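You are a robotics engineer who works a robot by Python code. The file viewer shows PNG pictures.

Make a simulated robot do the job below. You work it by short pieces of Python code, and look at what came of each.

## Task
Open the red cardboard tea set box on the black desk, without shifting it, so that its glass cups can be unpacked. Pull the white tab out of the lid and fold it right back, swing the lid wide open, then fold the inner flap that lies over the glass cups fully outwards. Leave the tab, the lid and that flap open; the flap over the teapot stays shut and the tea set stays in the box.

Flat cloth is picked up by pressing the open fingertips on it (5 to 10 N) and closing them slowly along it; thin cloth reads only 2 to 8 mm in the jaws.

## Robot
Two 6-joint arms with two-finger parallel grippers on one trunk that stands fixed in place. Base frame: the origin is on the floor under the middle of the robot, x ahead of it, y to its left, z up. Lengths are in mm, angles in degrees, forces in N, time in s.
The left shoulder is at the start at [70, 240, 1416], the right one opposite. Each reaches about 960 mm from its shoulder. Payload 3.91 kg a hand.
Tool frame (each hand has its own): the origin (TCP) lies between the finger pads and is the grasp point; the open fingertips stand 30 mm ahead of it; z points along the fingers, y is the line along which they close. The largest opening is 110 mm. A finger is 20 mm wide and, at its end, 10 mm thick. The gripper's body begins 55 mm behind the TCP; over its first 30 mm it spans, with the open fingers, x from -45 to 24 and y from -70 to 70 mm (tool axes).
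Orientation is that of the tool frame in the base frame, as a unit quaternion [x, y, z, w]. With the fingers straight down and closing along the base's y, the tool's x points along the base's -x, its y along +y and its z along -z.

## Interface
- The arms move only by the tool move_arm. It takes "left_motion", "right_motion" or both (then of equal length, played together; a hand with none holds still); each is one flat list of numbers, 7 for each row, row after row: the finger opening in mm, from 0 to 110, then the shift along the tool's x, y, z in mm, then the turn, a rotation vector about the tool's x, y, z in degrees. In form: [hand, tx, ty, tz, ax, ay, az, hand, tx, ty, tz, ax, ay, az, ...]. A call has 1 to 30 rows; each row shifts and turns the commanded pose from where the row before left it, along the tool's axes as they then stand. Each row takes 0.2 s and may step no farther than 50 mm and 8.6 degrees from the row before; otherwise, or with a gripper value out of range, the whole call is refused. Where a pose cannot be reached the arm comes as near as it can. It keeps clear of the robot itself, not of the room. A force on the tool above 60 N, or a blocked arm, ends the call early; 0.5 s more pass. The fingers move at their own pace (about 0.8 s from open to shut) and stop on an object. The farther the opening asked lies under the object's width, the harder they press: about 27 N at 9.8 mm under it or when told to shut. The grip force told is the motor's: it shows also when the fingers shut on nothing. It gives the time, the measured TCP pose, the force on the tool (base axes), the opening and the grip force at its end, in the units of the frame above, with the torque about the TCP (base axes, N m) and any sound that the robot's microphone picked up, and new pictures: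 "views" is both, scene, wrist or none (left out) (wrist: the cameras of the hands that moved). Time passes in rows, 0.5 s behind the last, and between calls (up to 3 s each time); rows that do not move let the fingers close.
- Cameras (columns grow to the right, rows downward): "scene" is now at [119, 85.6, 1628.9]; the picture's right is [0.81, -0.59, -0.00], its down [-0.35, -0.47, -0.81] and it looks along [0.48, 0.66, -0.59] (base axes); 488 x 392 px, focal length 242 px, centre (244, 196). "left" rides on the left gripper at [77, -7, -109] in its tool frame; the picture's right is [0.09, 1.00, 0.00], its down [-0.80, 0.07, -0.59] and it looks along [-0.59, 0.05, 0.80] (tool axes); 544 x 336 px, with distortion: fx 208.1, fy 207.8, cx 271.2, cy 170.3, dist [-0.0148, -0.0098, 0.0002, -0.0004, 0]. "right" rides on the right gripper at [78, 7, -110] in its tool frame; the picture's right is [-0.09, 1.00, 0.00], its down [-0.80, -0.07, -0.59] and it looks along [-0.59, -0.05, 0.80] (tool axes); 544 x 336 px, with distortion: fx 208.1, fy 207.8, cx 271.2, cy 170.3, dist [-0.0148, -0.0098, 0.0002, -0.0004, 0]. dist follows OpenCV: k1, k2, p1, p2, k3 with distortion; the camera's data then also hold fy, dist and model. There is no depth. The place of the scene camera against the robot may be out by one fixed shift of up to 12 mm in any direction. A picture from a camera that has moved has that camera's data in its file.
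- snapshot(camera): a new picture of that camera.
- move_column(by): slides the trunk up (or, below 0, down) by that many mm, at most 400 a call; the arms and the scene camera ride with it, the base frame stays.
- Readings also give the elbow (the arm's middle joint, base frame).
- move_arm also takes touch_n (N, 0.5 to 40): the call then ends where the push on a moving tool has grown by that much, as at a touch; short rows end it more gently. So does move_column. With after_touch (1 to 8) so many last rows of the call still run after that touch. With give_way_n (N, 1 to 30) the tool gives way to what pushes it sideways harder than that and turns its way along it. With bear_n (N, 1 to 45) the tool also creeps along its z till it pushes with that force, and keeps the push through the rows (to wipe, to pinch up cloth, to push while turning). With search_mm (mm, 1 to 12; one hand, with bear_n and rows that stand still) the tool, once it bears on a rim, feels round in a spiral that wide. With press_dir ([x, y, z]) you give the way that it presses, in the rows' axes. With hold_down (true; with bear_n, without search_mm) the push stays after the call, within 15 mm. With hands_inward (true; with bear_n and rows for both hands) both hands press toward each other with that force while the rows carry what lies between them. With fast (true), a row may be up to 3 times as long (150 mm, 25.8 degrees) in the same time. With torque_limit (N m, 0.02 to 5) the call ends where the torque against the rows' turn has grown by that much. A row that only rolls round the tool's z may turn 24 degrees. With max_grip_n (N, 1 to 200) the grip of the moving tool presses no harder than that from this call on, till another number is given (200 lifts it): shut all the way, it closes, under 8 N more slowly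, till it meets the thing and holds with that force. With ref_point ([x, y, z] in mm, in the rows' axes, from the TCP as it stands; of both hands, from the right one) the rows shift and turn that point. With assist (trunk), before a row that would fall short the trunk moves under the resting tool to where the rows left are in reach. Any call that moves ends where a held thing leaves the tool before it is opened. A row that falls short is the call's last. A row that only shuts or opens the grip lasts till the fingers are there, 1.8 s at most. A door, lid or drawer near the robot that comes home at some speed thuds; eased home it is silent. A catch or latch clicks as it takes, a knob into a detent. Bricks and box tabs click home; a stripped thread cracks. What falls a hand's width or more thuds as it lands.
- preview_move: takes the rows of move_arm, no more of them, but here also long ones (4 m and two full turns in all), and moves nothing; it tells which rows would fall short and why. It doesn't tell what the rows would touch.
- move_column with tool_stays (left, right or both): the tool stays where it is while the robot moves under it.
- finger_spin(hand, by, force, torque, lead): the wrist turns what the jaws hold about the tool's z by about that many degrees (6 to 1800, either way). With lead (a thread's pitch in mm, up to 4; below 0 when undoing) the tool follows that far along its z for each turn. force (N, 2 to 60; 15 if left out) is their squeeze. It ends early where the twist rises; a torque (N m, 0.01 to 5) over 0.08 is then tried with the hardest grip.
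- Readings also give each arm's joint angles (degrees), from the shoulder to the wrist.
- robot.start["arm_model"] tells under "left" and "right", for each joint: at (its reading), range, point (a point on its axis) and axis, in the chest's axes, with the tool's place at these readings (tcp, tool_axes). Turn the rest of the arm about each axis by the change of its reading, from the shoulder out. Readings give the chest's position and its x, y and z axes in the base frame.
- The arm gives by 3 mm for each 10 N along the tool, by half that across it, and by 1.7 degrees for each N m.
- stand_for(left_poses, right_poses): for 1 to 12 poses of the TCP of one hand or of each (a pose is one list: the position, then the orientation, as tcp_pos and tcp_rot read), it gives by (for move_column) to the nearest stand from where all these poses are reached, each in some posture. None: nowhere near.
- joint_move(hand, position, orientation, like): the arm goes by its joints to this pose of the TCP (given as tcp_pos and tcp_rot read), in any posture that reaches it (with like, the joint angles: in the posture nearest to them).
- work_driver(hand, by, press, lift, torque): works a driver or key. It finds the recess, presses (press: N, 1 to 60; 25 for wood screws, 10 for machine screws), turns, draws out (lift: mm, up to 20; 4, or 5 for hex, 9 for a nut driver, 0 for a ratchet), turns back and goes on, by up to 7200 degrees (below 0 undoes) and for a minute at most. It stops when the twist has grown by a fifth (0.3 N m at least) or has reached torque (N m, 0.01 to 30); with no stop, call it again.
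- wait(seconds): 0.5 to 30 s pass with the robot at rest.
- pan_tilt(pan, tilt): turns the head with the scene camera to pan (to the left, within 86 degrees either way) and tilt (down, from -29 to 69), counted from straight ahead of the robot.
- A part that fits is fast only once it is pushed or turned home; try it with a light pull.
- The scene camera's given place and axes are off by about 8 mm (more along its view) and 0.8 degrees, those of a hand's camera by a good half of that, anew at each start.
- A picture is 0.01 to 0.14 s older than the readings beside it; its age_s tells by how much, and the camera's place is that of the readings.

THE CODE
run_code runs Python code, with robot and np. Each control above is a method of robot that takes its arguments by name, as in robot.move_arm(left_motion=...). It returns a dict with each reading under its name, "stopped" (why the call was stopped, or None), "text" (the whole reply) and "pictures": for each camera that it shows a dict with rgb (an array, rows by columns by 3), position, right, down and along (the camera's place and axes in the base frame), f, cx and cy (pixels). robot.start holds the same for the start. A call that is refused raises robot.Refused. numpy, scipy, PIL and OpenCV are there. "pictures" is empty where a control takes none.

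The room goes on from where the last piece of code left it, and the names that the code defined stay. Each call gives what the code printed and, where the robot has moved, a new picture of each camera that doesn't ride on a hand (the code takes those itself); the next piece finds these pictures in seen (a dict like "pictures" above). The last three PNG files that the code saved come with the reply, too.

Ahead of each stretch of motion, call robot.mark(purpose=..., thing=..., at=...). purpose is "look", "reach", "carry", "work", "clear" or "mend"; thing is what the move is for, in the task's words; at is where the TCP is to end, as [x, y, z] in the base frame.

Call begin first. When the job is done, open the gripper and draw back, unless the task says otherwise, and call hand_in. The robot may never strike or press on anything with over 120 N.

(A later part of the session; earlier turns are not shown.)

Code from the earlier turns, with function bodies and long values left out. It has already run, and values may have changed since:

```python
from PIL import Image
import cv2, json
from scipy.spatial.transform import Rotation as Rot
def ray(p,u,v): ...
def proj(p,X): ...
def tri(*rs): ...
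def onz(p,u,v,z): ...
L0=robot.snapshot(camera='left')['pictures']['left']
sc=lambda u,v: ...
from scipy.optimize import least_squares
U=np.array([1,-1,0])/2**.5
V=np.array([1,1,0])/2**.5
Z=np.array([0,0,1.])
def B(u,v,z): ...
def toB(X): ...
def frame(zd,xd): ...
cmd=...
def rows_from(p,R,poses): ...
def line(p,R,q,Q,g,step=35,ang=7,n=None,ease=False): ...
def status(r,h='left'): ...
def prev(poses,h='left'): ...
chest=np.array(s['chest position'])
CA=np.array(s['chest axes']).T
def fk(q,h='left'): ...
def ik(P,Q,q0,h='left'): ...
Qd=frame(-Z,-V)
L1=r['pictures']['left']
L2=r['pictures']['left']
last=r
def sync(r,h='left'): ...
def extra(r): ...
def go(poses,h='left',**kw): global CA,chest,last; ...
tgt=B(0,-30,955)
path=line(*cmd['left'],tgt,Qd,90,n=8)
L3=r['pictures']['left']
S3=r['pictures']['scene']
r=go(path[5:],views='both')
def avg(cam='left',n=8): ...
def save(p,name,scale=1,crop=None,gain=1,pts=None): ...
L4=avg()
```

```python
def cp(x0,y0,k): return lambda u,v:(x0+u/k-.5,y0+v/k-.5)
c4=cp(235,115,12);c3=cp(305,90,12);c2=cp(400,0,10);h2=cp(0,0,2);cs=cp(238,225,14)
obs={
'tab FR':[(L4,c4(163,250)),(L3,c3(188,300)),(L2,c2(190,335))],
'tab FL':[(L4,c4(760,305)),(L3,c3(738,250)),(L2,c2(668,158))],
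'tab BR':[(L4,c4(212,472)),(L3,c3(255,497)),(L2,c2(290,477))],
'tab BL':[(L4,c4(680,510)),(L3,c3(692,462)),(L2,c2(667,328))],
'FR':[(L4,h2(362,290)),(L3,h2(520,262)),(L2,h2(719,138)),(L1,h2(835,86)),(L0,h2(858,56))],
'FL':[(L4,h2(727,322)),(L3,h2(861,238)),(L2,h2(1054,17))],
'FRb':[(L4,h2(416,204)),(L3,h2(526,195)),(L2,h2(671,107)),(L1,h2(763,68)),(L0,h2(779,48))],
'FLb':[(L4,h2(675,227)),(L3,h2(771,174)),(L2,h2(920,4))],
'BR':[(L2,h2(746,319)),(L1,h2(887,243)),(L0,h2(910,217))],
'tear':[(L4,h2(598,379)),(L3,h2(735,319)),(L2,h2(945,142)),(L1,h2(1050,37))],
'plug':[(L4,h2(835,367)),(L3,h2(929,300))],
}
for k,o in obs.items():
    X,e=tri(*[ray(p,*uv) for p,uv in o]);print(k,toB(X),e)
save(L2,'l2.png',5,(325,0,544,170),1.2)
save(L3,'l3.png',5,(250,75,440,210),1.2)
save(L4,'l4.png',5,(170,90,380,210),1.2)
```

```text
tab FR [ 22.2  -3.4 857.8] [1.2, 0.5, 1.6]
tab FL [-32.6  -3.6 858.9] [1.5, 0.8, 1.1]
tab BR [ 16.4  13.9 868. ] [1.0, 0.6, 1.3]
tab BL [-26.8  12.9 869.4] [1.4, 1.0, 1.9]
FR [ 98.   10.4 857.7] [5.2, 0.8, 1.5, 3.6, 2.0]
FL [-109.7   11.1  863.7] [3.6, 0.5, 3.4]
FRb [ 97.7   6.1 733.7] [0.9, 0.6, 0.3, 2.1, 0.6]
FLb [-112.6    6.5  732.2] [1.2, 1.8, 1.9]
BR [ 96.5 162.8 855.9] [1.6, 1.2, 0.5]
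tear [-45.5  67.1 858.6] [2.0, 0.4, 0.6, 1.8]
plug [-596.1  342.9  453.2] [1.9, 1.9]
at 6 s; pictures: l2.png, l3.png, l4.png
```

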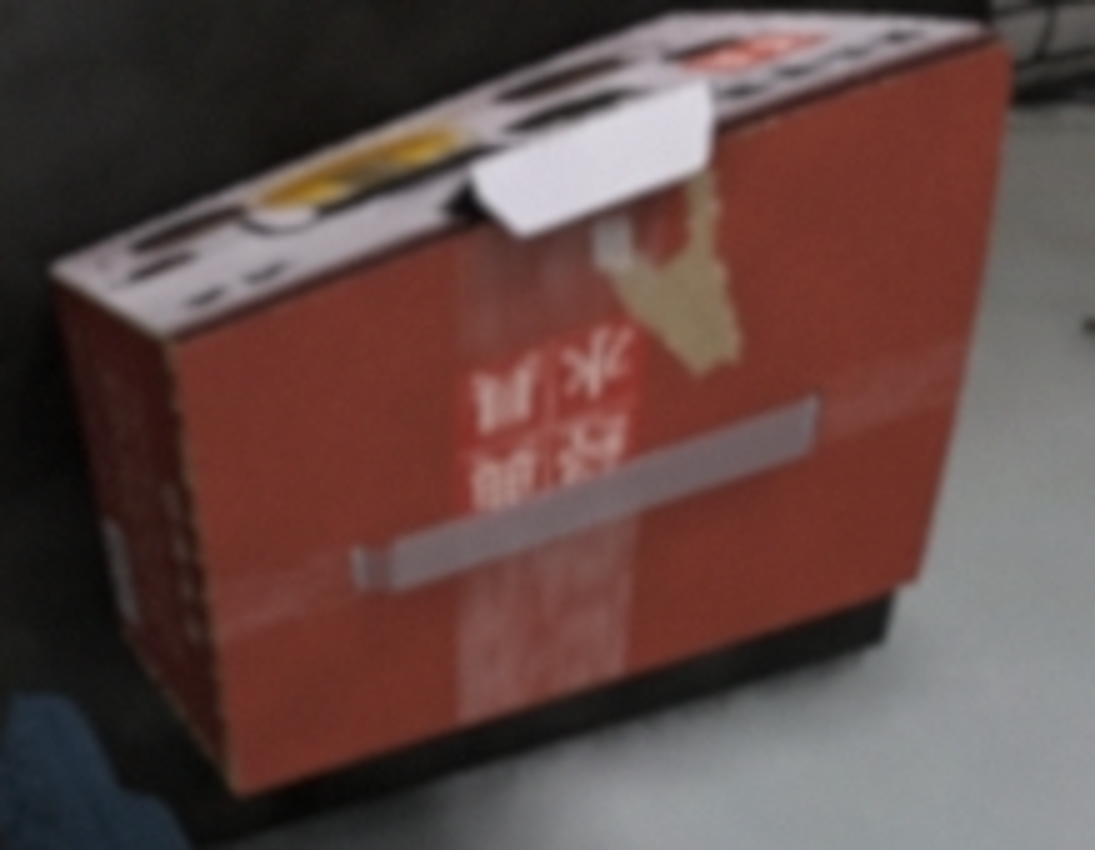

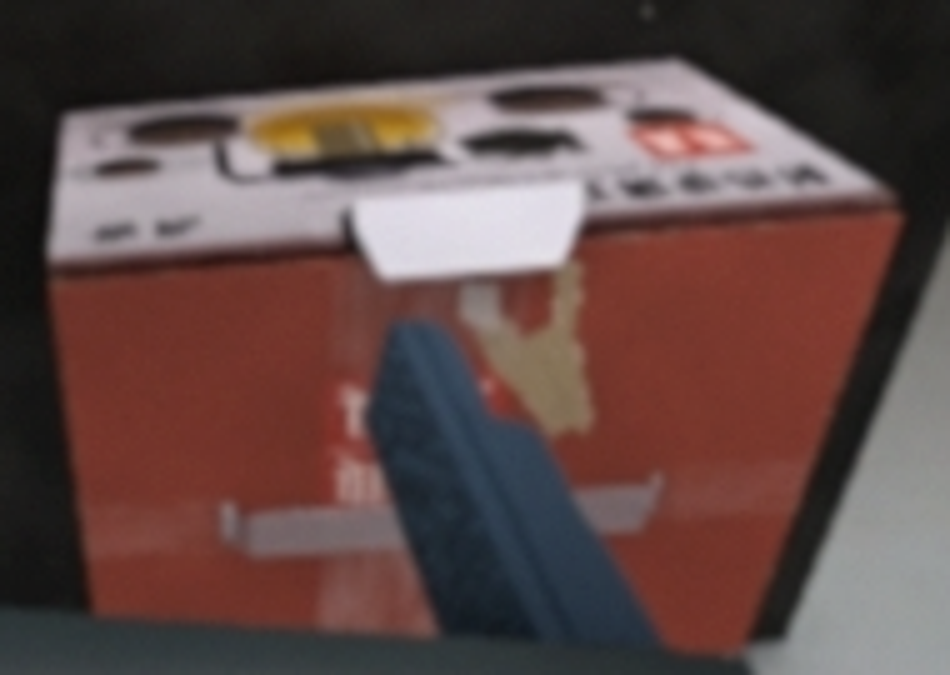

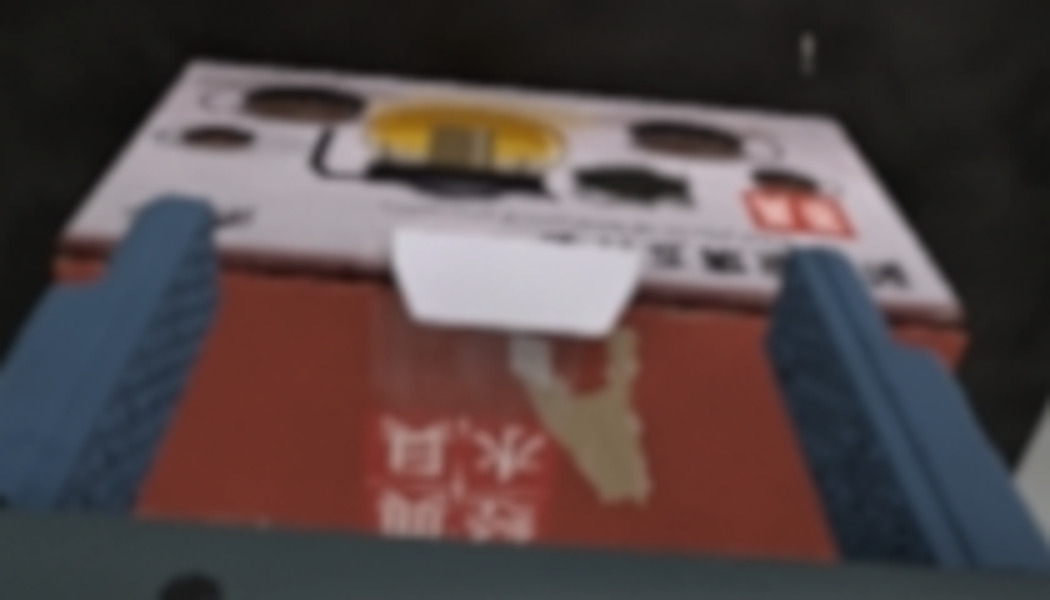

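```python
def Qt(a):  # fingers lean a degrees from straight down toward the box's back; camera on the near side
    a=np.radians(a);return frame(-Z*np.cos(a)+V*np.sin(a),-V*np.cos(a)-Z*np.sin(a))
tgt=B(-5,-45,897)
path=line(*cmd['left'],tgt,Qt(45),80,n=7)
prev(path)
robot.mark(purpose='reach',thing='white tab',at=tgt.tolist())
r=go(path);L5=avg()
save(L5,'l5.png',2);save(L5,'l5z.png',6,(190,70,360,200),1.1)
```

```text
every row is in reach
stop None | t 8.7 tcpB [ -5.  -46.2 898.9] err [-0.  -1.2  1.9] aerr 0.5 F(uvz) [-0.1 -0.1 -0.7] w 80.1 gf 0.0 j [-3.9, 23.7, 0.0, 96.8, -11.8, -63.5, 56.0] {}
at 9 s; pictures: scene, l5.png, l5z.png
```

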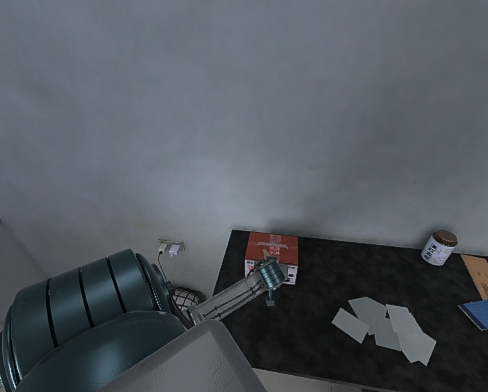

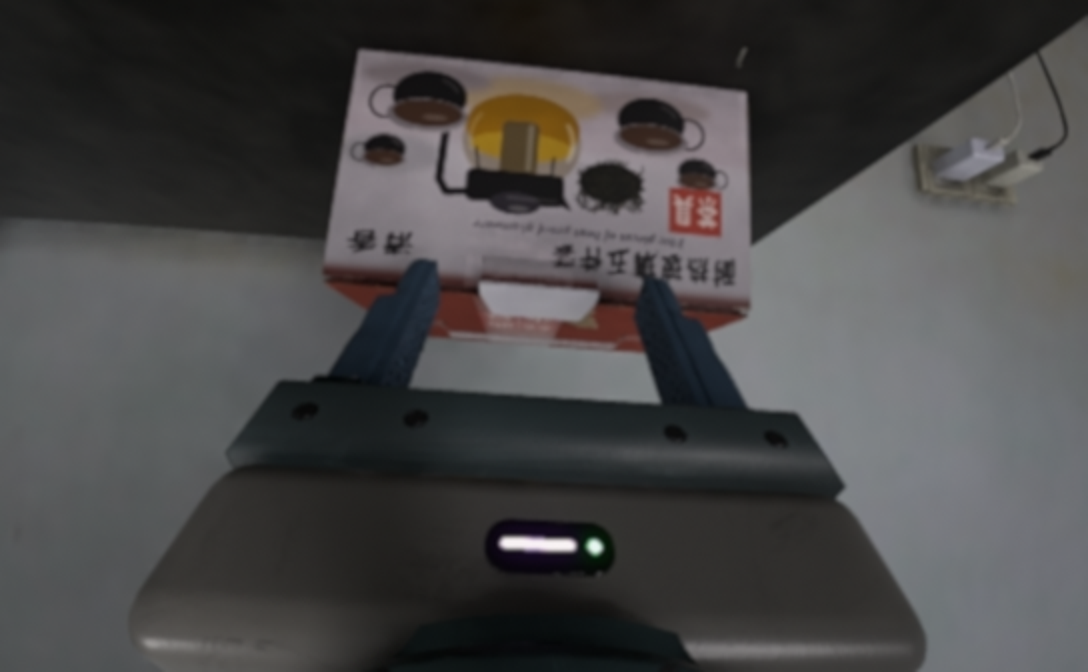

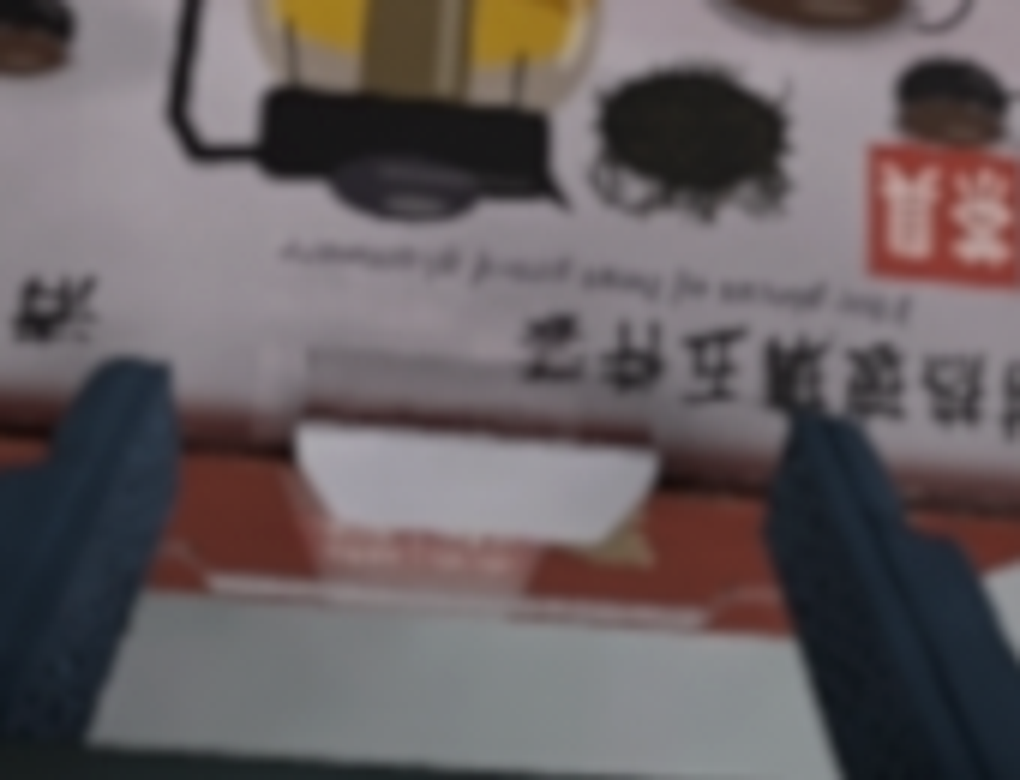

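```python
c5=cp(190,70,6);d2=cp(325,0,5);d3=cp(250,75,5);d4=cp(170,90,5)
obs={
'tab FR':[(L4,c4(165,250)),(L3,c3(190,300)),(L2,c2(190,335)),(L5,c5(296,424))],
'tab FL':[(L4,c4(758,305)),(L3,c3(736,250)),(L2,c2(668,158)),(L5,c5(662,450))],
'tab BR':[(L4,c4(212,470)),(L3,c3(255,495)),(L2,c2(290,477)),(L5,c5(332,523))],
'tab BL':[(L4,c4(680,508)),(L3,c3(692,460)),(L2,c2(667,328)),(L5,c5(607,546))],
'FR':[(L4,d4(54,262)),(L3,d3(48,281)),(L2,d2(170,346)),(L1,h2(835,86)),(L0,h2(858,56)),(L5,h2(323,278))],
'FL':[(L4,d4(968,332)),(L3,d3(904,213)),(L2,d2(1010,40)),(L5,h2(750,314))],
'FRb':[(L4,d4(190,60)),(L3,d3(64,112)),(L2,d2(49,268)),(L1,h2(763,68)),(L0,h2(779,48)),(L5,h2(359,48))],
'FLb':[(L4,d4(838,117)),(L3,d3(678,58)),(L2,d2(675,11)),(L5,h2(747,91))],
'BR':[(L2,d2(240,798)),(L1,h2(887,243)),(L0,h2(910,217))],
'tear':[(L4,d4(648,499)),(L3,d3(592,428)),(L2,d2(741,358)),(L5,c5(654,566))],
'redsq':[(L4,d4(752,227)),(L3,d3(660,157)),(L5,c5(871,276))],
'redsq2':[(L4,d4(857,237)),(L3,d3(755,154)),(L5,h2(721,237))],
'pothandle':[(L4,d4(314,170)),(L3,d3(226,180)),(L5,c5(193,155))],
'hR':[(L3,d3(226,505)),(L2,d2(355,548))],
'hL':[(L3,d3(658,474)),(L2,d2(817,396))],
'hRtop':[(L3,d3(247,513)),(L2,d2(393,542)),(L5,c5(207,578))],
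'plug':[(L4,h2(835,367)),(L3,h2(929,300)),(L5,h2(914,145))],
}
names=list(obs)
def adj(p,x):
    M=np.stack([p['right'],p['down'],p['along']],1);M2=M@Rot.from_rotvec(np.radians(x[3:6])).as_matrix()
    q=dict(p);q['position']=p['position']+M@x[:3];q['right'],q['down'],q['along']=M2.T;return q
def ba():
    names=list(obs)
    X0=np.array([tri(*[ray(p,*uv) for p,uv in obs[k]])[0] for k in names])
    def f(x):
        res=[x[:3]/3*.5,x[3:6]/.4*.5]
        for i,k in enumerate(names):
            for p,uv in obs[k]: res.append(proj(adj(p,x),x[6+3*i:9+3*i])[0]-uv)
        return np.concatenate(res)
    r=least_squares(f,np.r_[np.zeros(6),X0.ravel()],loss='soft_l1',f_scale=.7)
    print(np.round(r.x[:6],2).tolist(),'rms',np.sqrt(np.mean(r.fun**2)))
    for i,k in enumerate(names): print(k,toB(r.x[6+3*i:9+3*i]),toB(X0[i]))
    return r.x[:6]
cal=ba()
def onv(p,u,v,vv):
    o,d=ray(p,u,v); return toB(o+d*(vv-toB(o)[1])/(d@V))
print(onv(adj(L5,cal),*c5(307,347),7),onv(adj(L5,cal),*c5(650,372),7))
save(L5,'l5z.png',12,(230,115,315,180),1.4)
save(L5,'l5f.png',5,(150,115,390,215),2.2)
```

```text
[0.77, 1.73, -13.7, -0.13, -0.19, 0.21] rms 0.5452269150424929
tab FR [ 22.3 -10.4 873.3] [ 23.8  -7.1 868.8]
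tab FL [-32.2  -9.8 873. ] [-28.8  -7.3 869.1]
tab BR [ 17.1   6.2 884.3] [ 18.5   9.1 879.1]
tab BL [-26.1   6.  884.6] [-23.2   8.2 879.9]
FR [ 97.2   3.2 873.7] [ 98.5   7.8 865. ]
FL [-110.3    4.   874.6] [-103.4    5.2  871.3]
FRb [ 97.   -0.4 751. ] [ 98.5   4.3 744.4]
FLb [-108.7   -0.5  752.3] [-101.9    0.7  754.5]
BR [ 96.  155.  872.5] [ 96.6 162.7 856.1]
tear [-44.5  59.9 876.6] [-41.3  60.6 871.8]
redsq [-66.9   0.  836.9] [-62.    0.1 837.8]
redsq2 [-93.8   1.4 836.3] [-87.3   1.2 837.2]
pothandle [ 46.2  -0.3 826.4] [ 45.7   1.  826.8]
hR [ 55.6  77.3 875.4] [ 56.1  84.3 860.7]
hL [-67.   79.1 875.2] [-67.2  85.1 861.2]
hRtop [ 49.6  74.3 883.9] [ 50.7  76.1 878.9]
plug [-519.6  289.   538.5] [-493.8  272.2  553.5]
[ 25.1   7.  854.8] [-32.1   7.  854.3]
at 9 s; pictures: l5z.png, l5f.png
```

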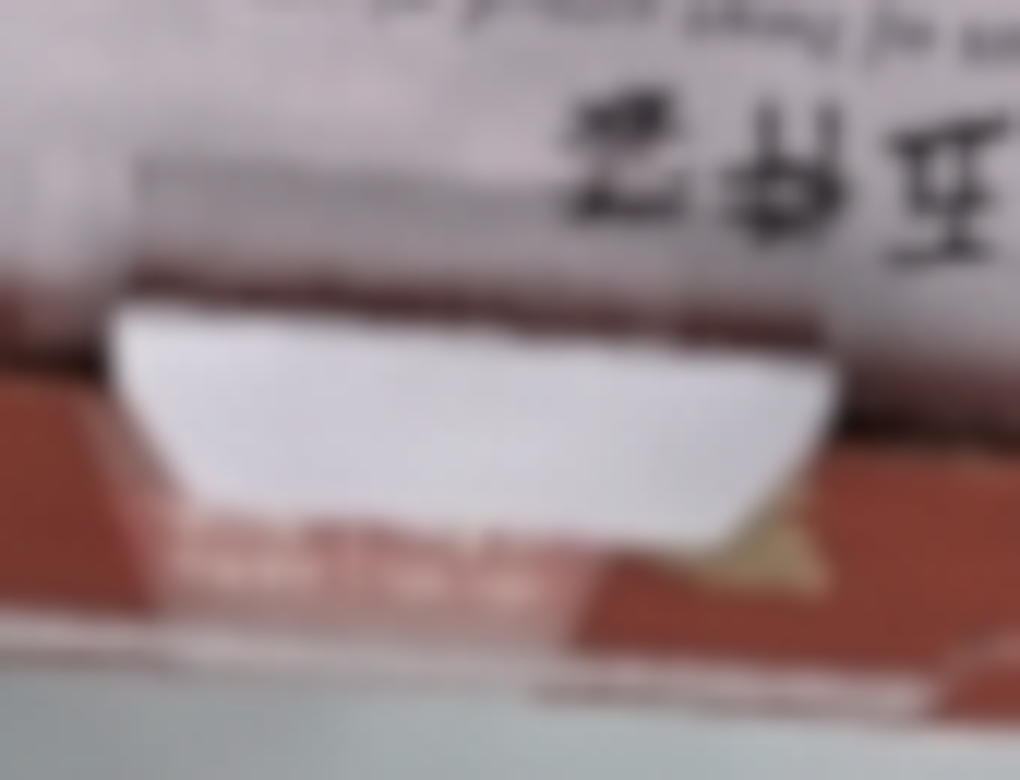

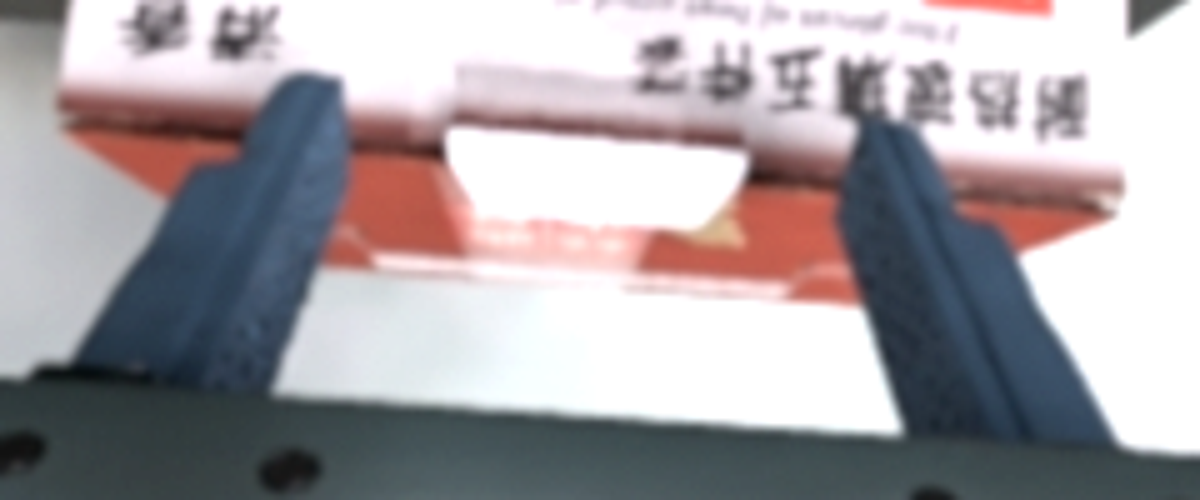

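```python
cal=np.array([0.7,1.5,-12,-.13,-.19,.21])
off=np.array([0,0,0.])+(-1.0*V+1.8*Z)   # measured minus commanded
def tip2tcp(T,Q): return T-Q.apply([0,0,30])-off
Q=Qt(50)
K=B(-4.5,-9.8,872.5)
T=K+Q.apply([0,0,4.5])
tgt=tip2tcp(T,Q)
robot.mark(purpose='reach',thing='white tab',at=tgt.tolist())
r=go(line(*cmd['left'],tgt,Q,68,n=4),touch_n=3)
L6=avg();save(L6,'l6z.png',6,(190,90,360,200),1.4,)
save(adj(L6,cal),'l6p.png',6,(190,90,360,200),1.4,pts=[B(22.3,-10,872.6),B(-32,-10,872.6),B(17,6.4,883.8),B(-26,6.4,883.8),B(23,1,856.5),B(-32,1,856.5)])
```

```text
stop None | t 10.1 tcpB [ -4.9 -30.3 888.7] err [-0.4 -2.   1.6] aerr 0.6 F(uvz) [-0.3 -1.  -0.9] w 67.7 gf 0.1 j [-3.1, 22.6, 0.0, 92.8, -17.9, -57.5, 58.8] {}
at 10 s; pictures: scene, l6z.png, l6p.png
```

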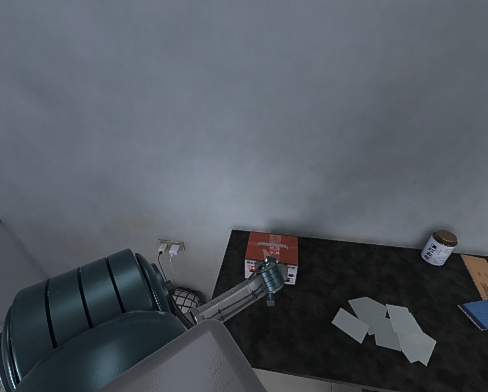

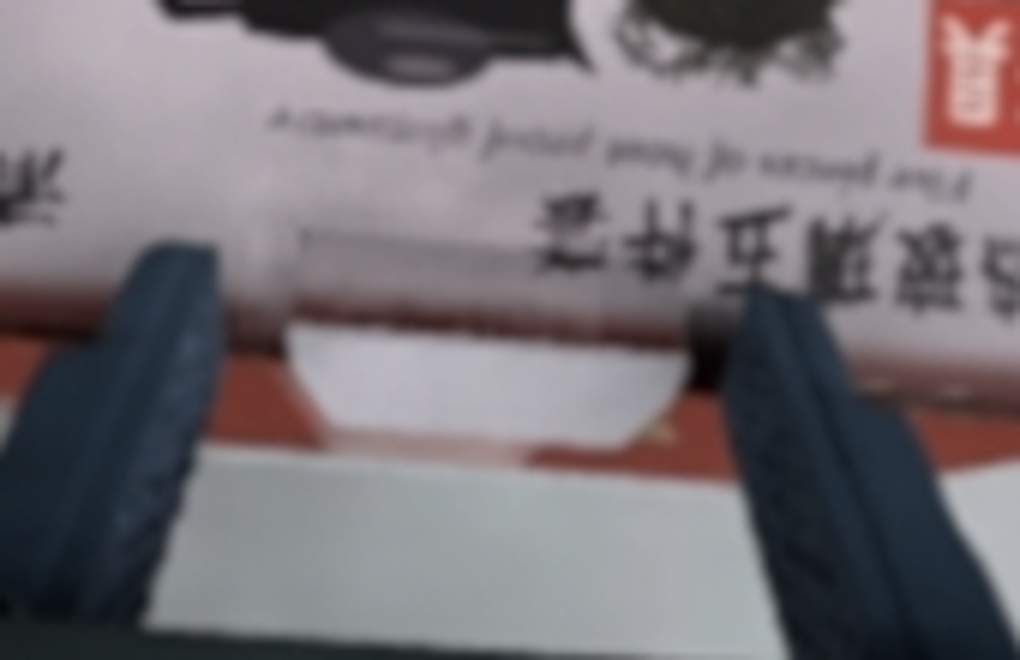

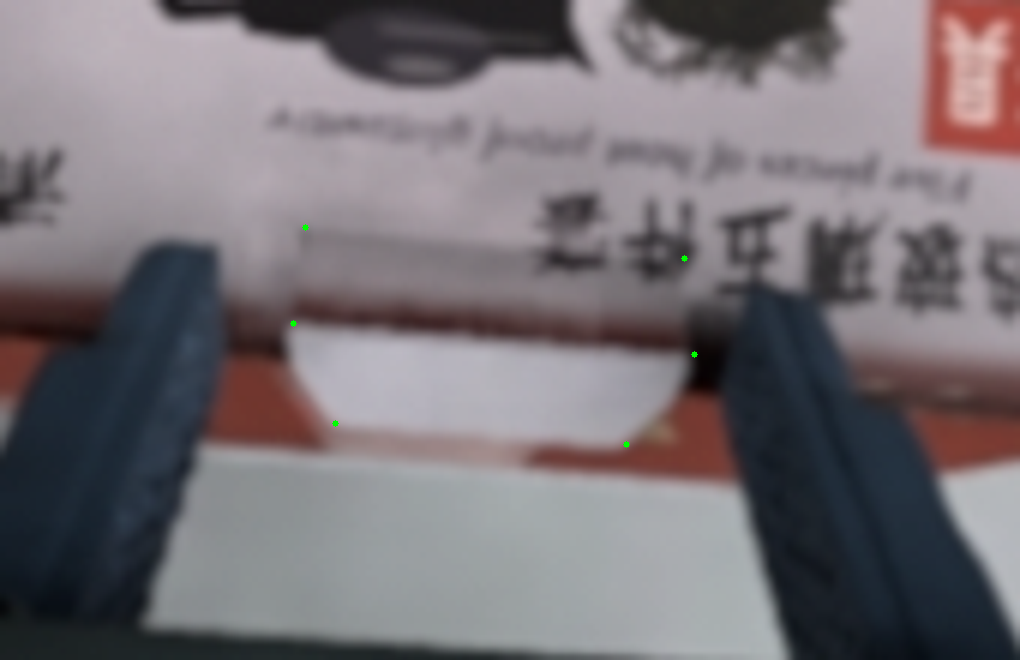

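```python
p,Q=cmd['left'];p2=p-1.2*U+0.7*V
robot.mark(purpose='reach',thing='white tab',at=p2.tolist())
r=go([(60,p2,Q),(0,p2,Q)],max_grip_n=5)
L7=avg();save(L7,'l7z.png',6,(190,90,360,200),1.4,)
```

```text
stop None | t 11.5 tcpB [ -5.8 -30.4 888.9] err [-0.1 -2.8  1.8] aerr 0.4 F(uvz) [-1.3 -0.6 -0.2] w 53.7 gf 4.9 j [-3.2, 22.8, 0.0, 92.7, -17.8, -57.4, 58.9] {}
at 12 s; pictures: scene, l7z.png
```

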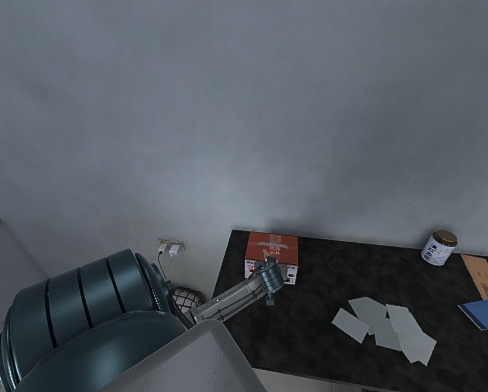

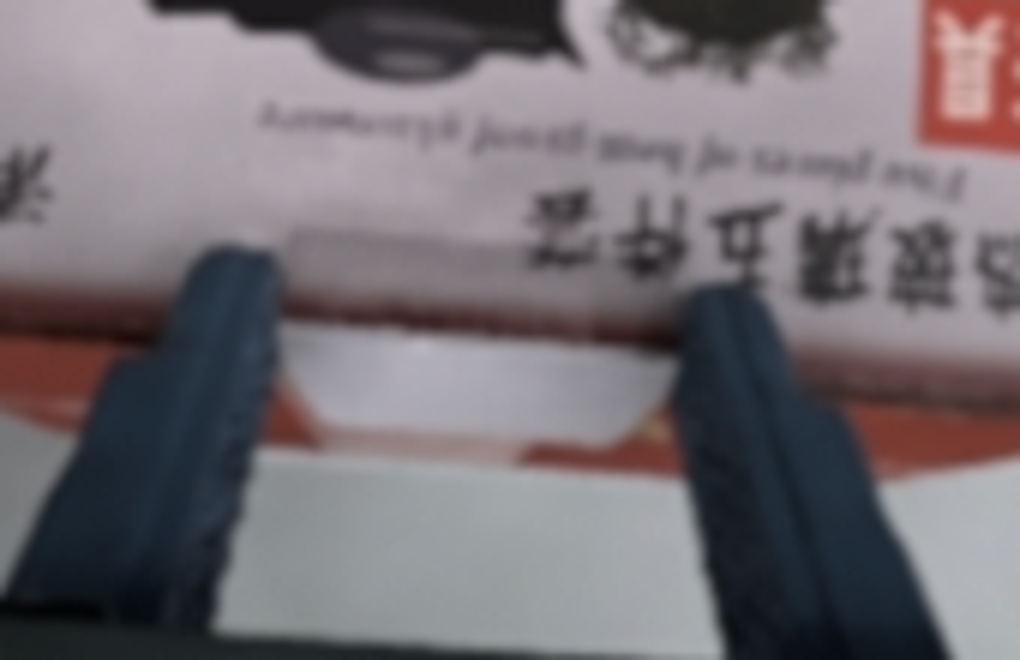

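```python
H=B(-5.7,1,856.5);G0=B(-5.7,-9,871.5)
p,Q=cmd['left'];gl=Q.inv().apply(G0-p)
def tabpose(dth,tilt):
    G=H+Rot.from_rotvec(U*np.radians(dth)).apply(G0-H);Qn=Qt(tilt);return (0,G-Qn.apply(gl),Qn)
print([toB(H+Rot.from_rotvec(U*np.radians(d)).apply(G0-H)) for d in (30,60,110)])
path=[tabpose(d,50+d*25/120) for d in np.arange(10,71,10)]
robot.mark(purpose='work',thing='white tab',at=path[-1][1].tolist())
r=go(path,touch_n=6)
L8=avg();save(L8,'l8z.png',6,(190,90,360,200),1.4,);save(adj(L8,cal),'l8.png',2,pts=[B(97,0,750.3),B(-108,-.3,752.5),B(97.3,3.8,872.7),B(-109.5,4.2,874.2)])
```

```text
[array([ -5.7, -15.2, 864.5]), array([ -5.7, -17. , 855.3]), array([ -5.7,  -9.7, 842. ])]
stop None | t 13.5 tcpB [ -5.7 -42.3 865.3] err [ 0.  -3.8  2.7] aerr 0.5 F(uvz) [-1.5 -0.9  1.6] w 53.8 gf 4.5 j [-5.8, 17.2, 0.0, 86.7, -45.3, -45.0, 76.8] {}
at 13 s; pictures: scene, l8z.png, l8.png
```

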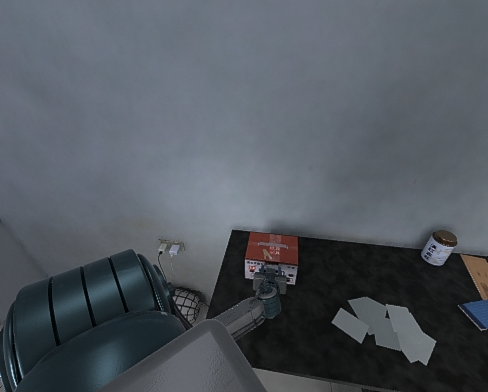

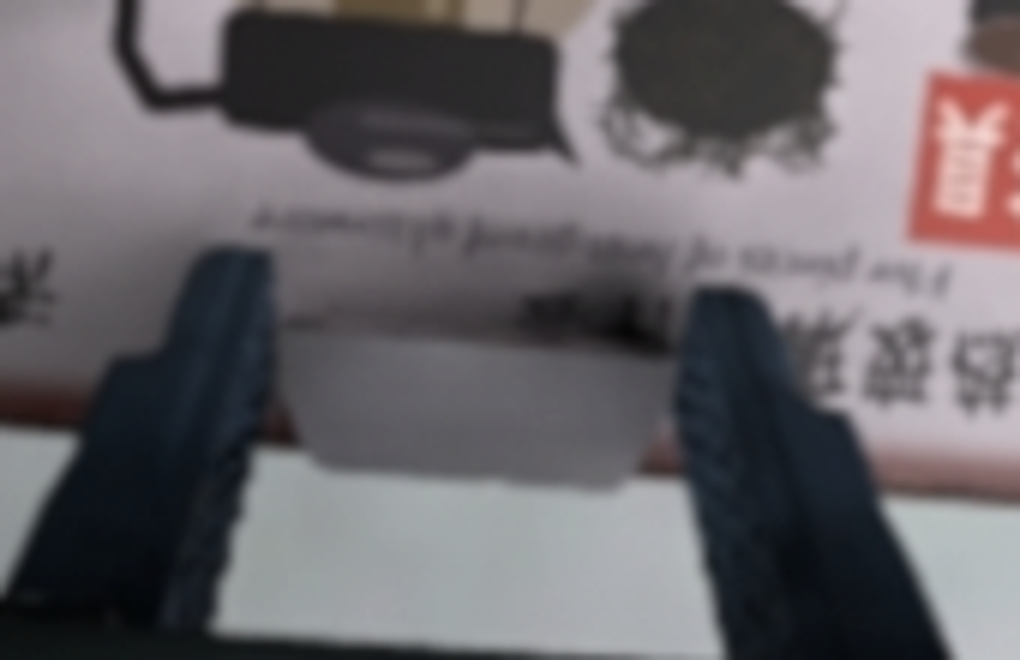

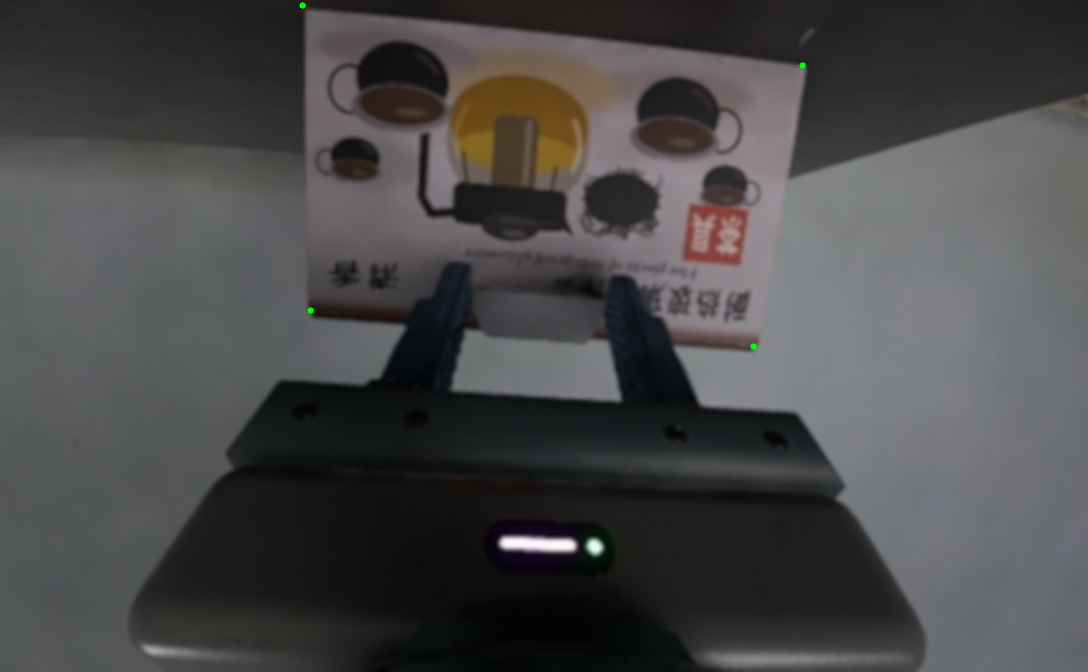

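```python
path=[tabpose(d,50+d*25/120) for d in (80,90,100,108,116,124,130)]
path=[(g,p+0.5*V-0.7*Z,Q) for g,p,Q in path]
robot.mark(purpose='work',thing='white tab',at=path[-1][1].tolist())
r=go(path,touch_n=3.5)
corners=[B(97,0,750.3),B(-108,-.3,752.5),B(97.3,3.8,872.7),B(-109.5,4.2,874.2)]
L9=avg();save(L9,'l8z.png',6,(190,90,360,200),1.4,);save(adj(L9,cal),'l8.png',2,pts=corners)
print(toB(np.array(r['left_tcp_pos'])+Rot.from_quat(r['left_tcp_rot']).apply([-9,0,30])))
```

```text
stop None | t 15.5 tcpB [ -5.9 -30.5 847.2] err [-0.2 -3.3  3.3] aerr 0.4 F(uvz) [-0.6 -3.2  0.9] w 53.8 gf 5.2 j [-3.6, 14.6, 0.0, 75.6, -75.3, -39.9, 102.2] {}
[ -6.1   0.7 849.1]
at 16 s; pictures: scene, l8z.png, l8.png
```

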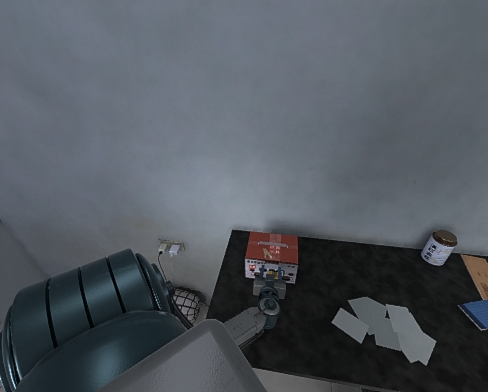

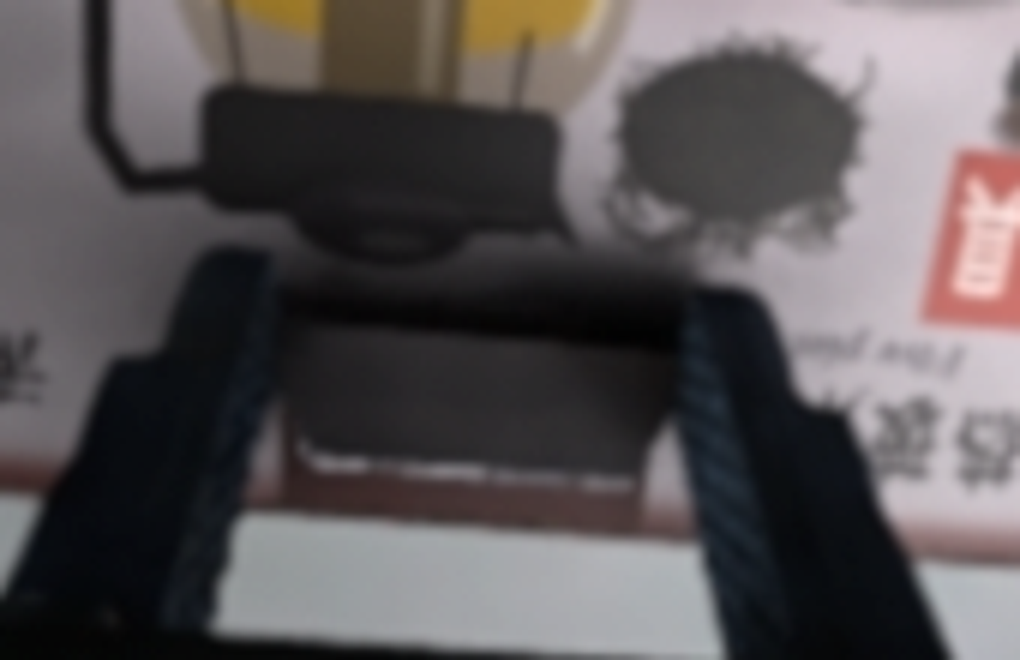

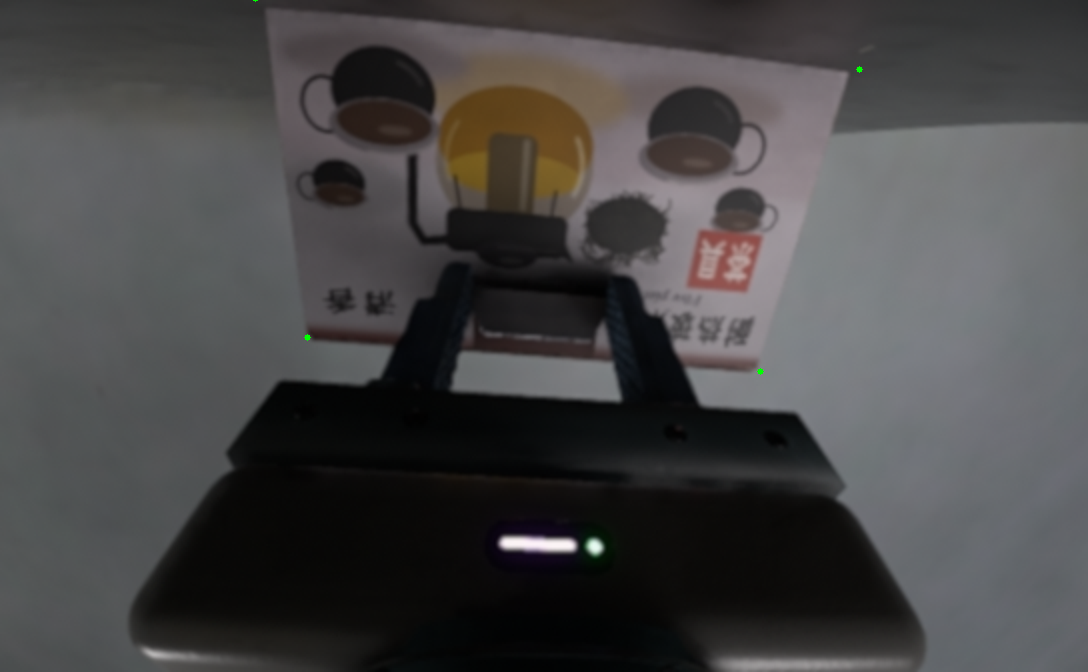

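```python
sync(last)
p,Q=cmd['left']
tgt=B(-5,-42,915)
robot.mark(purpose='clear',thing='white tab',at=tgt.tolist())
r=go([(74,p,Q)])
p1=p-12*V+8*Z
r=go([(74,p1,Qt(73))]+line(p1,Qt(73),tgt,Qt(38),74,n=5))
L10=avg();save(L10,'l8z.png',6,(190,60,360,200),1.4,);save(adj(L10,cal),'l8.png',2,pts=corners)
```

```text
stop None | t 16.3 tcpB [ -4.7 -29.8 845.8] err [ 1.3  0.7 -1.4] aerr 0.2 F(uvz) [-0.1 -0.4  0.5] w 73.7 gf 0.0 j [-3.5, 14.6, 0.0, 75.4, -75.3, -39.9, 102.2] {}
stop None | t 18.1 tcpB [ -4.9 -41.2 913.9] err [ 0.1  0.8 -1.1] aerr 0.3 F(uvz) [-0.8  0.6  0.3] w 73.7 gf 0.1 j [-1.5, 26.7, 0.0, 97.8, -2.4, -70.2, 52.1] {}
at 18 s; pictures: scene, l8z.png, l8.png
```

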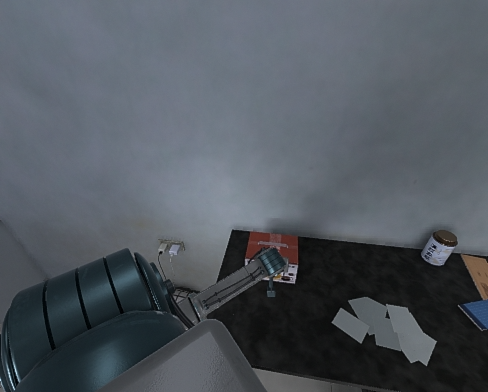

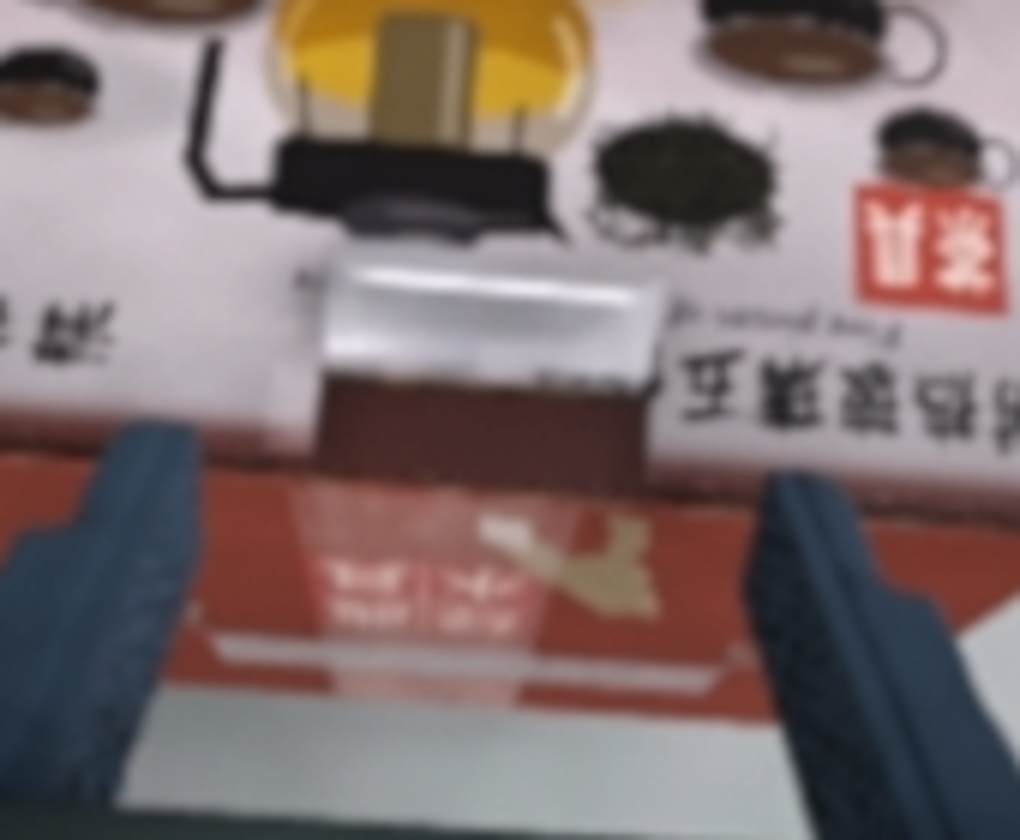

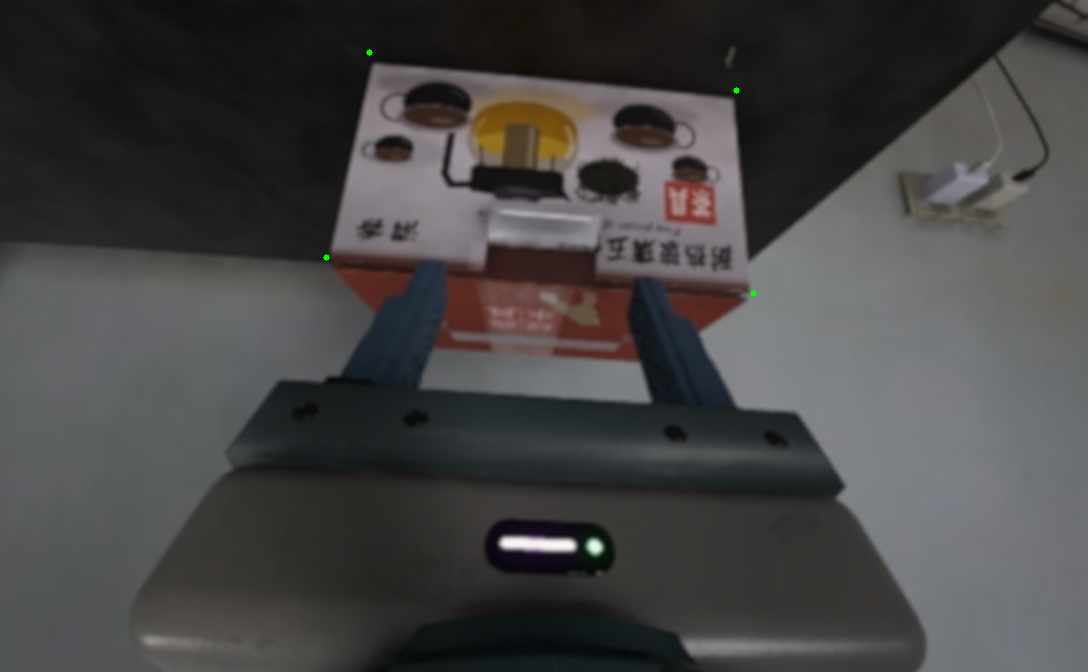

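```python
def rect(p,org,a,b,w,h,k=2,gain=1):
    xs,ys=np.meshgrid(np.arange(int(w*k))/k,np.arange(int(h*k))/k)
    X=org+xs[...,None]*a+ys[...,None]*b
    uv=proj(p,X.reshape(-1,3)).reshape(*xs.shape,2).astype(np.float32)
    return cv2.remap(p['rgb'].astype(np.float32),uv[...,0],uv[...,1],cv2.INTER_CUBIC)*gain
def front(p,x,k=1):
    Rz=Rot.from_rotvec(Z*np.radians(x[2]));c=B(-5.5+x[0],.3+x[1],0)
    a=Rz.apply(U);return rect(p,c-a*108+Z*828,a,-Z,216,84,k).mean(2)
def nrm(a): a=a-cv2.GaussianBlur(a,(0,0),10);a=cv2.GaussianBlur(a,(0,0),1.5);return a/a.std()
ref=nrm(front(adj(L5,cal),[0,0,0]))
def boxpose(p,x0=(0,3,0)):
    from scipy.optimize import minimize
    r=minimize(lambda x:np.mean((nrm(front(adj(p,cal),x))-ref)**2),x0,method='Powell');return np.round(r.x,2),round(r.fun,3)
for n,p in dict(L4=L4,L6=L6,L7=L7,L8=L8,L9=L9,L10=L10).items(): print(n,boxpose(p))
A=adj(L10,cal);c10=cp(190,60,6)
print('hinge',onv(A,*c10(324,368),6))
for th in (120,130,140,150,160,170):
    t=np.radians(th);k=B(-5,6-19.7*np.sin(t),856.5+19.7*np.cos(t));tp=k+19.7*(V*np.cos(t)+Z*np.sin(t))
    print(th,(proj(A,[k+27*U,k-27*U,tp+21.5*U,tp-21.5*U])+.5-[230,90]).ravel()*12)
save(L10,'t.png',12,(230,90,315,150),1.1)
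```

```text
L4 (array([-1.4, -0.1, -0.1]), np.float32(0.091))
L6 (array([-0.4, -0.9,  0. ]), np.float32(0.004))
L7 (array([-0.7, -0.9, -0. ]), np.float32(0.006))
L8 (array([-0.9, -1.9,  0.1]), np.float32(0.068))
L9 (array([ 0.6,  3.4, -0.3]), np.float32(0.218))
L10 (array([-0.4,  4.5,  0.2]), np.float32(0.006))
hinge [ 22.6   6.  857.1]
120 [173.6 145.5 870.3 203.3 220.2 280.1 818.9 328.4]
130 [178.6 128.8 865.7 185.9 225.3 214.6 822.3 263.4]
140 [183.3 120.1 860.1 176.5 231.1 155.4 823.6 204.5]
150 [187.7 119.5 853.6 175.  237.2 104.8 822.7 153.9]
160 [191.6 126.5 846.5 181.  243.3  64.8 819.8 113.5]
170 [194.9 140.6 839.1 194.1 249.2  36.5 815.1  84.5]
at 18 s; pictures: t.png
```

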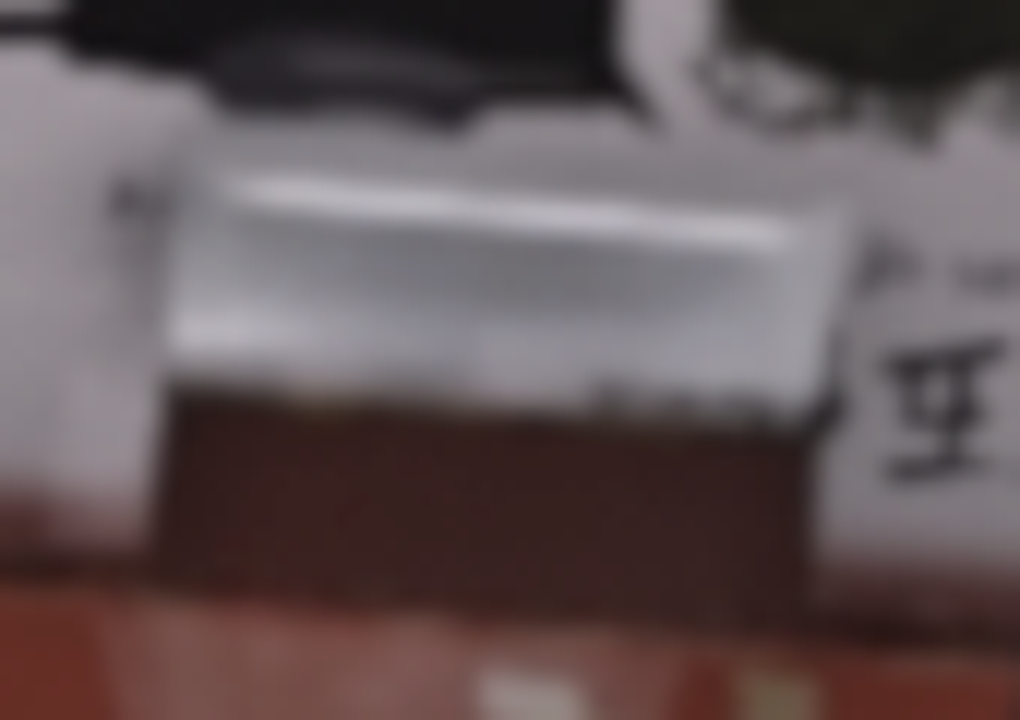

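```python
A9=adj(L9,cal)
for th in (120,130,140,150,160):
    t=np.radians(th);k=B(-5,5-19.7*np.sin(t),856.5+19.7*np.cos(t));tp=k+19.7*(V*np.cos(t)+Z*np.sin(t))
    print(th,(proj(A9,[k+27*U,k-27*U,tp+21.5*U,tp-21.5*U])+.5-[190,90]).ravel()*6)
for z in (881,883,885,887):
    print(z,'L10',[toB(onz(A,*c10(*uv),z)) for uv in [(213,636),(226,660),(723,673),(706,696)]])
    print(z,'L2 ',[toB(onz(adj(L2,cal),*d2(*uv),z))+[0,4.5,0] for uv in [(393,542),(398,594),(807,397),(803,450)]])
    print(z,'L3 ',[toB(onz(adj(L3,cal),*d3(*uv),z))+[0,4.5,0] for uv in [(247,513),(248,557),(657,493),(645,531)]])
def Qs(a,sg):
    a=np.radians(a);return frame(-Z*np.cos(a)+V*np.sin(a),sg*U)
HL=B(-5.5,159,873)
def lidpt(X,ang): return HL+Rot.from_rotvec(-U*np.radians(ang)).apply(X-HL)
for sg in (1,-1):
  q=last['left_joint angles']
  for ang in (0,10,20,30,40,50):
    Q=Qs(12-ang*.6,sg);P=lidpt(B(-5.5,81,879),ang)-Q.apply([0,0,30]);q,e=ik(P,Q,q);print(sg,ang,q,e)
save(L10,'t.png',8,(205,130,335,185),1.3)
```

```text
120 [284.8 378.2 697.1 408.9 315.1 532.5 648.4 555.3]
130 [287.2 352.8 697.8 383.8 315.5 501.2 654.3 524.8]
140 [290.  329.6 697.4 360.7 316.7 465.7 659.6 490. ]
150 [293.1 309.2 696.  340.4 318.6 427.3 663.9 452.4]
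160 [296.3 292.5 693.7 323.5 321.2 388.  667.1 413.6]
881 L10 [array([ 50.5,  87.3, 881. ]), array([ 50.5, 107.1, 881. ]), array([-63.7,  88.6, 881. ]), array([-64.8, 110. , 881. ])]
881 L2  [array([ 48.9,  80.5, 881. ]), array([ 48.2,  97.6, 881. ]), array([-58.3,  80. , 881. ]), array([-59.5,  95.4, 881. ])]
881 L3  [array([ 50.4,  80.8, 881. ]), array([ 50.4,  97.1, 881. ]), array([-63.4,  84.7, 881. ]), array([-62.8,  98.4, 881. ])]
883 L10 [array([ 49.2,  80.2, 883. ]), array([ 49.2,  99.6, 883. ]), array([-62. ,  81.5, 883. ]), array([-63. , 102.4, 883. ])]
883 L2  [array([ 49.9,  79.4, 883. ]), array([ 49.1,  96.3, 883. ]), array([-56.6,  78.9, 883. ]), array([-57.8,  94.1, 883. ])]
883 L3  [array([ 50.5,  79.2, 883. ]), array([ 50.6,  95.4, 883. ]), array([-62.2,  83.1, 883. ]), array([-61.7,  96.6, 883. ])]
885 L10 [array([ 47.9,  73.2, 885. ]), array([ 47.9,  92.1, 885. ]), array([-60.4,  74.5, 885. ]), array([-61.3,  94.8, 885. ])]
885 L2  [array([ 50.8,  78.2, 885. ]), array([ 50.,  95., 885.]), array([-54.9,  77.7, 885. ]), array([-56.1,  92.9, 885. ])]
885 L3  [array([ 50.7,  77.6, 885. ]), array([ 50.7,  93.6, 885. ]), array([-61. ,  81.5, 885. ]), array([-60.5,  94.9, 885. ])]
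887 L10 [array([ 46.6,  66.2, 887. ]), array([ 46.6,  84.5, 887. ]), array([-58.7,  67.4, 887. ]), array([-59.6,  87.2, 887. ])]
887 L2  [array([ 51.7,  77. , 887. ]), array([ 51. ,  93.7, 887. ]), array([-53.3,  76.5, 887. ]), array([-54.4,  91.6, 887. ])]
887 L3  [array([ 50.9,  76. , 887. ]), array([ 50.9,  91.9, 887. ]), array([-59.9,  79.8, 887. ]), array([-59.3,  93.1, 887. ])]
1 0 [ 24.7  31.3   0.   62.8  21.8 -80.7 121.7] 0.0
1 10 [ 29.   31.9   0.   58.3  24.5 -86.  119. ] 0.0
1 20 [ 34.2  32.1   0.   51.7  26.  -90.5 115.8] 0.0
1 30 [ 41.   32.    0.   42.2  25.8 -93.6 111.9] 0.0
1 40 [ 50.9  31.5   0.   26.3  22.8 -93.6 106.6] 0.0
1 50 [ 63.   31.5   0.    6.   18.  -89.2 101.6] 14.2
-1 0 [ 24.6  31.3   0.   62.8  21.8 -80.7 -58.3] 0.0
-1 10 [ 28.9  31.9   0.   58.3  24.5 -86.  -61. ] 0.0
-1 20 [ 34.2  32.1   0.   51.8  26.  -90.5 -64.2] 0.0
-1 30 [ 40.9  32.    0.   42.2  25.8 -93.6 -68.1] 0.0
-1 40 [ 50.8  31.5   0.   26.4  22.9 -93.6 -73.3] 0.0
-1 50 [ 63.   31.5   0.    6.   18.  -89.2 -78.4] 14.1
at 18 s; pictures: t.png
```

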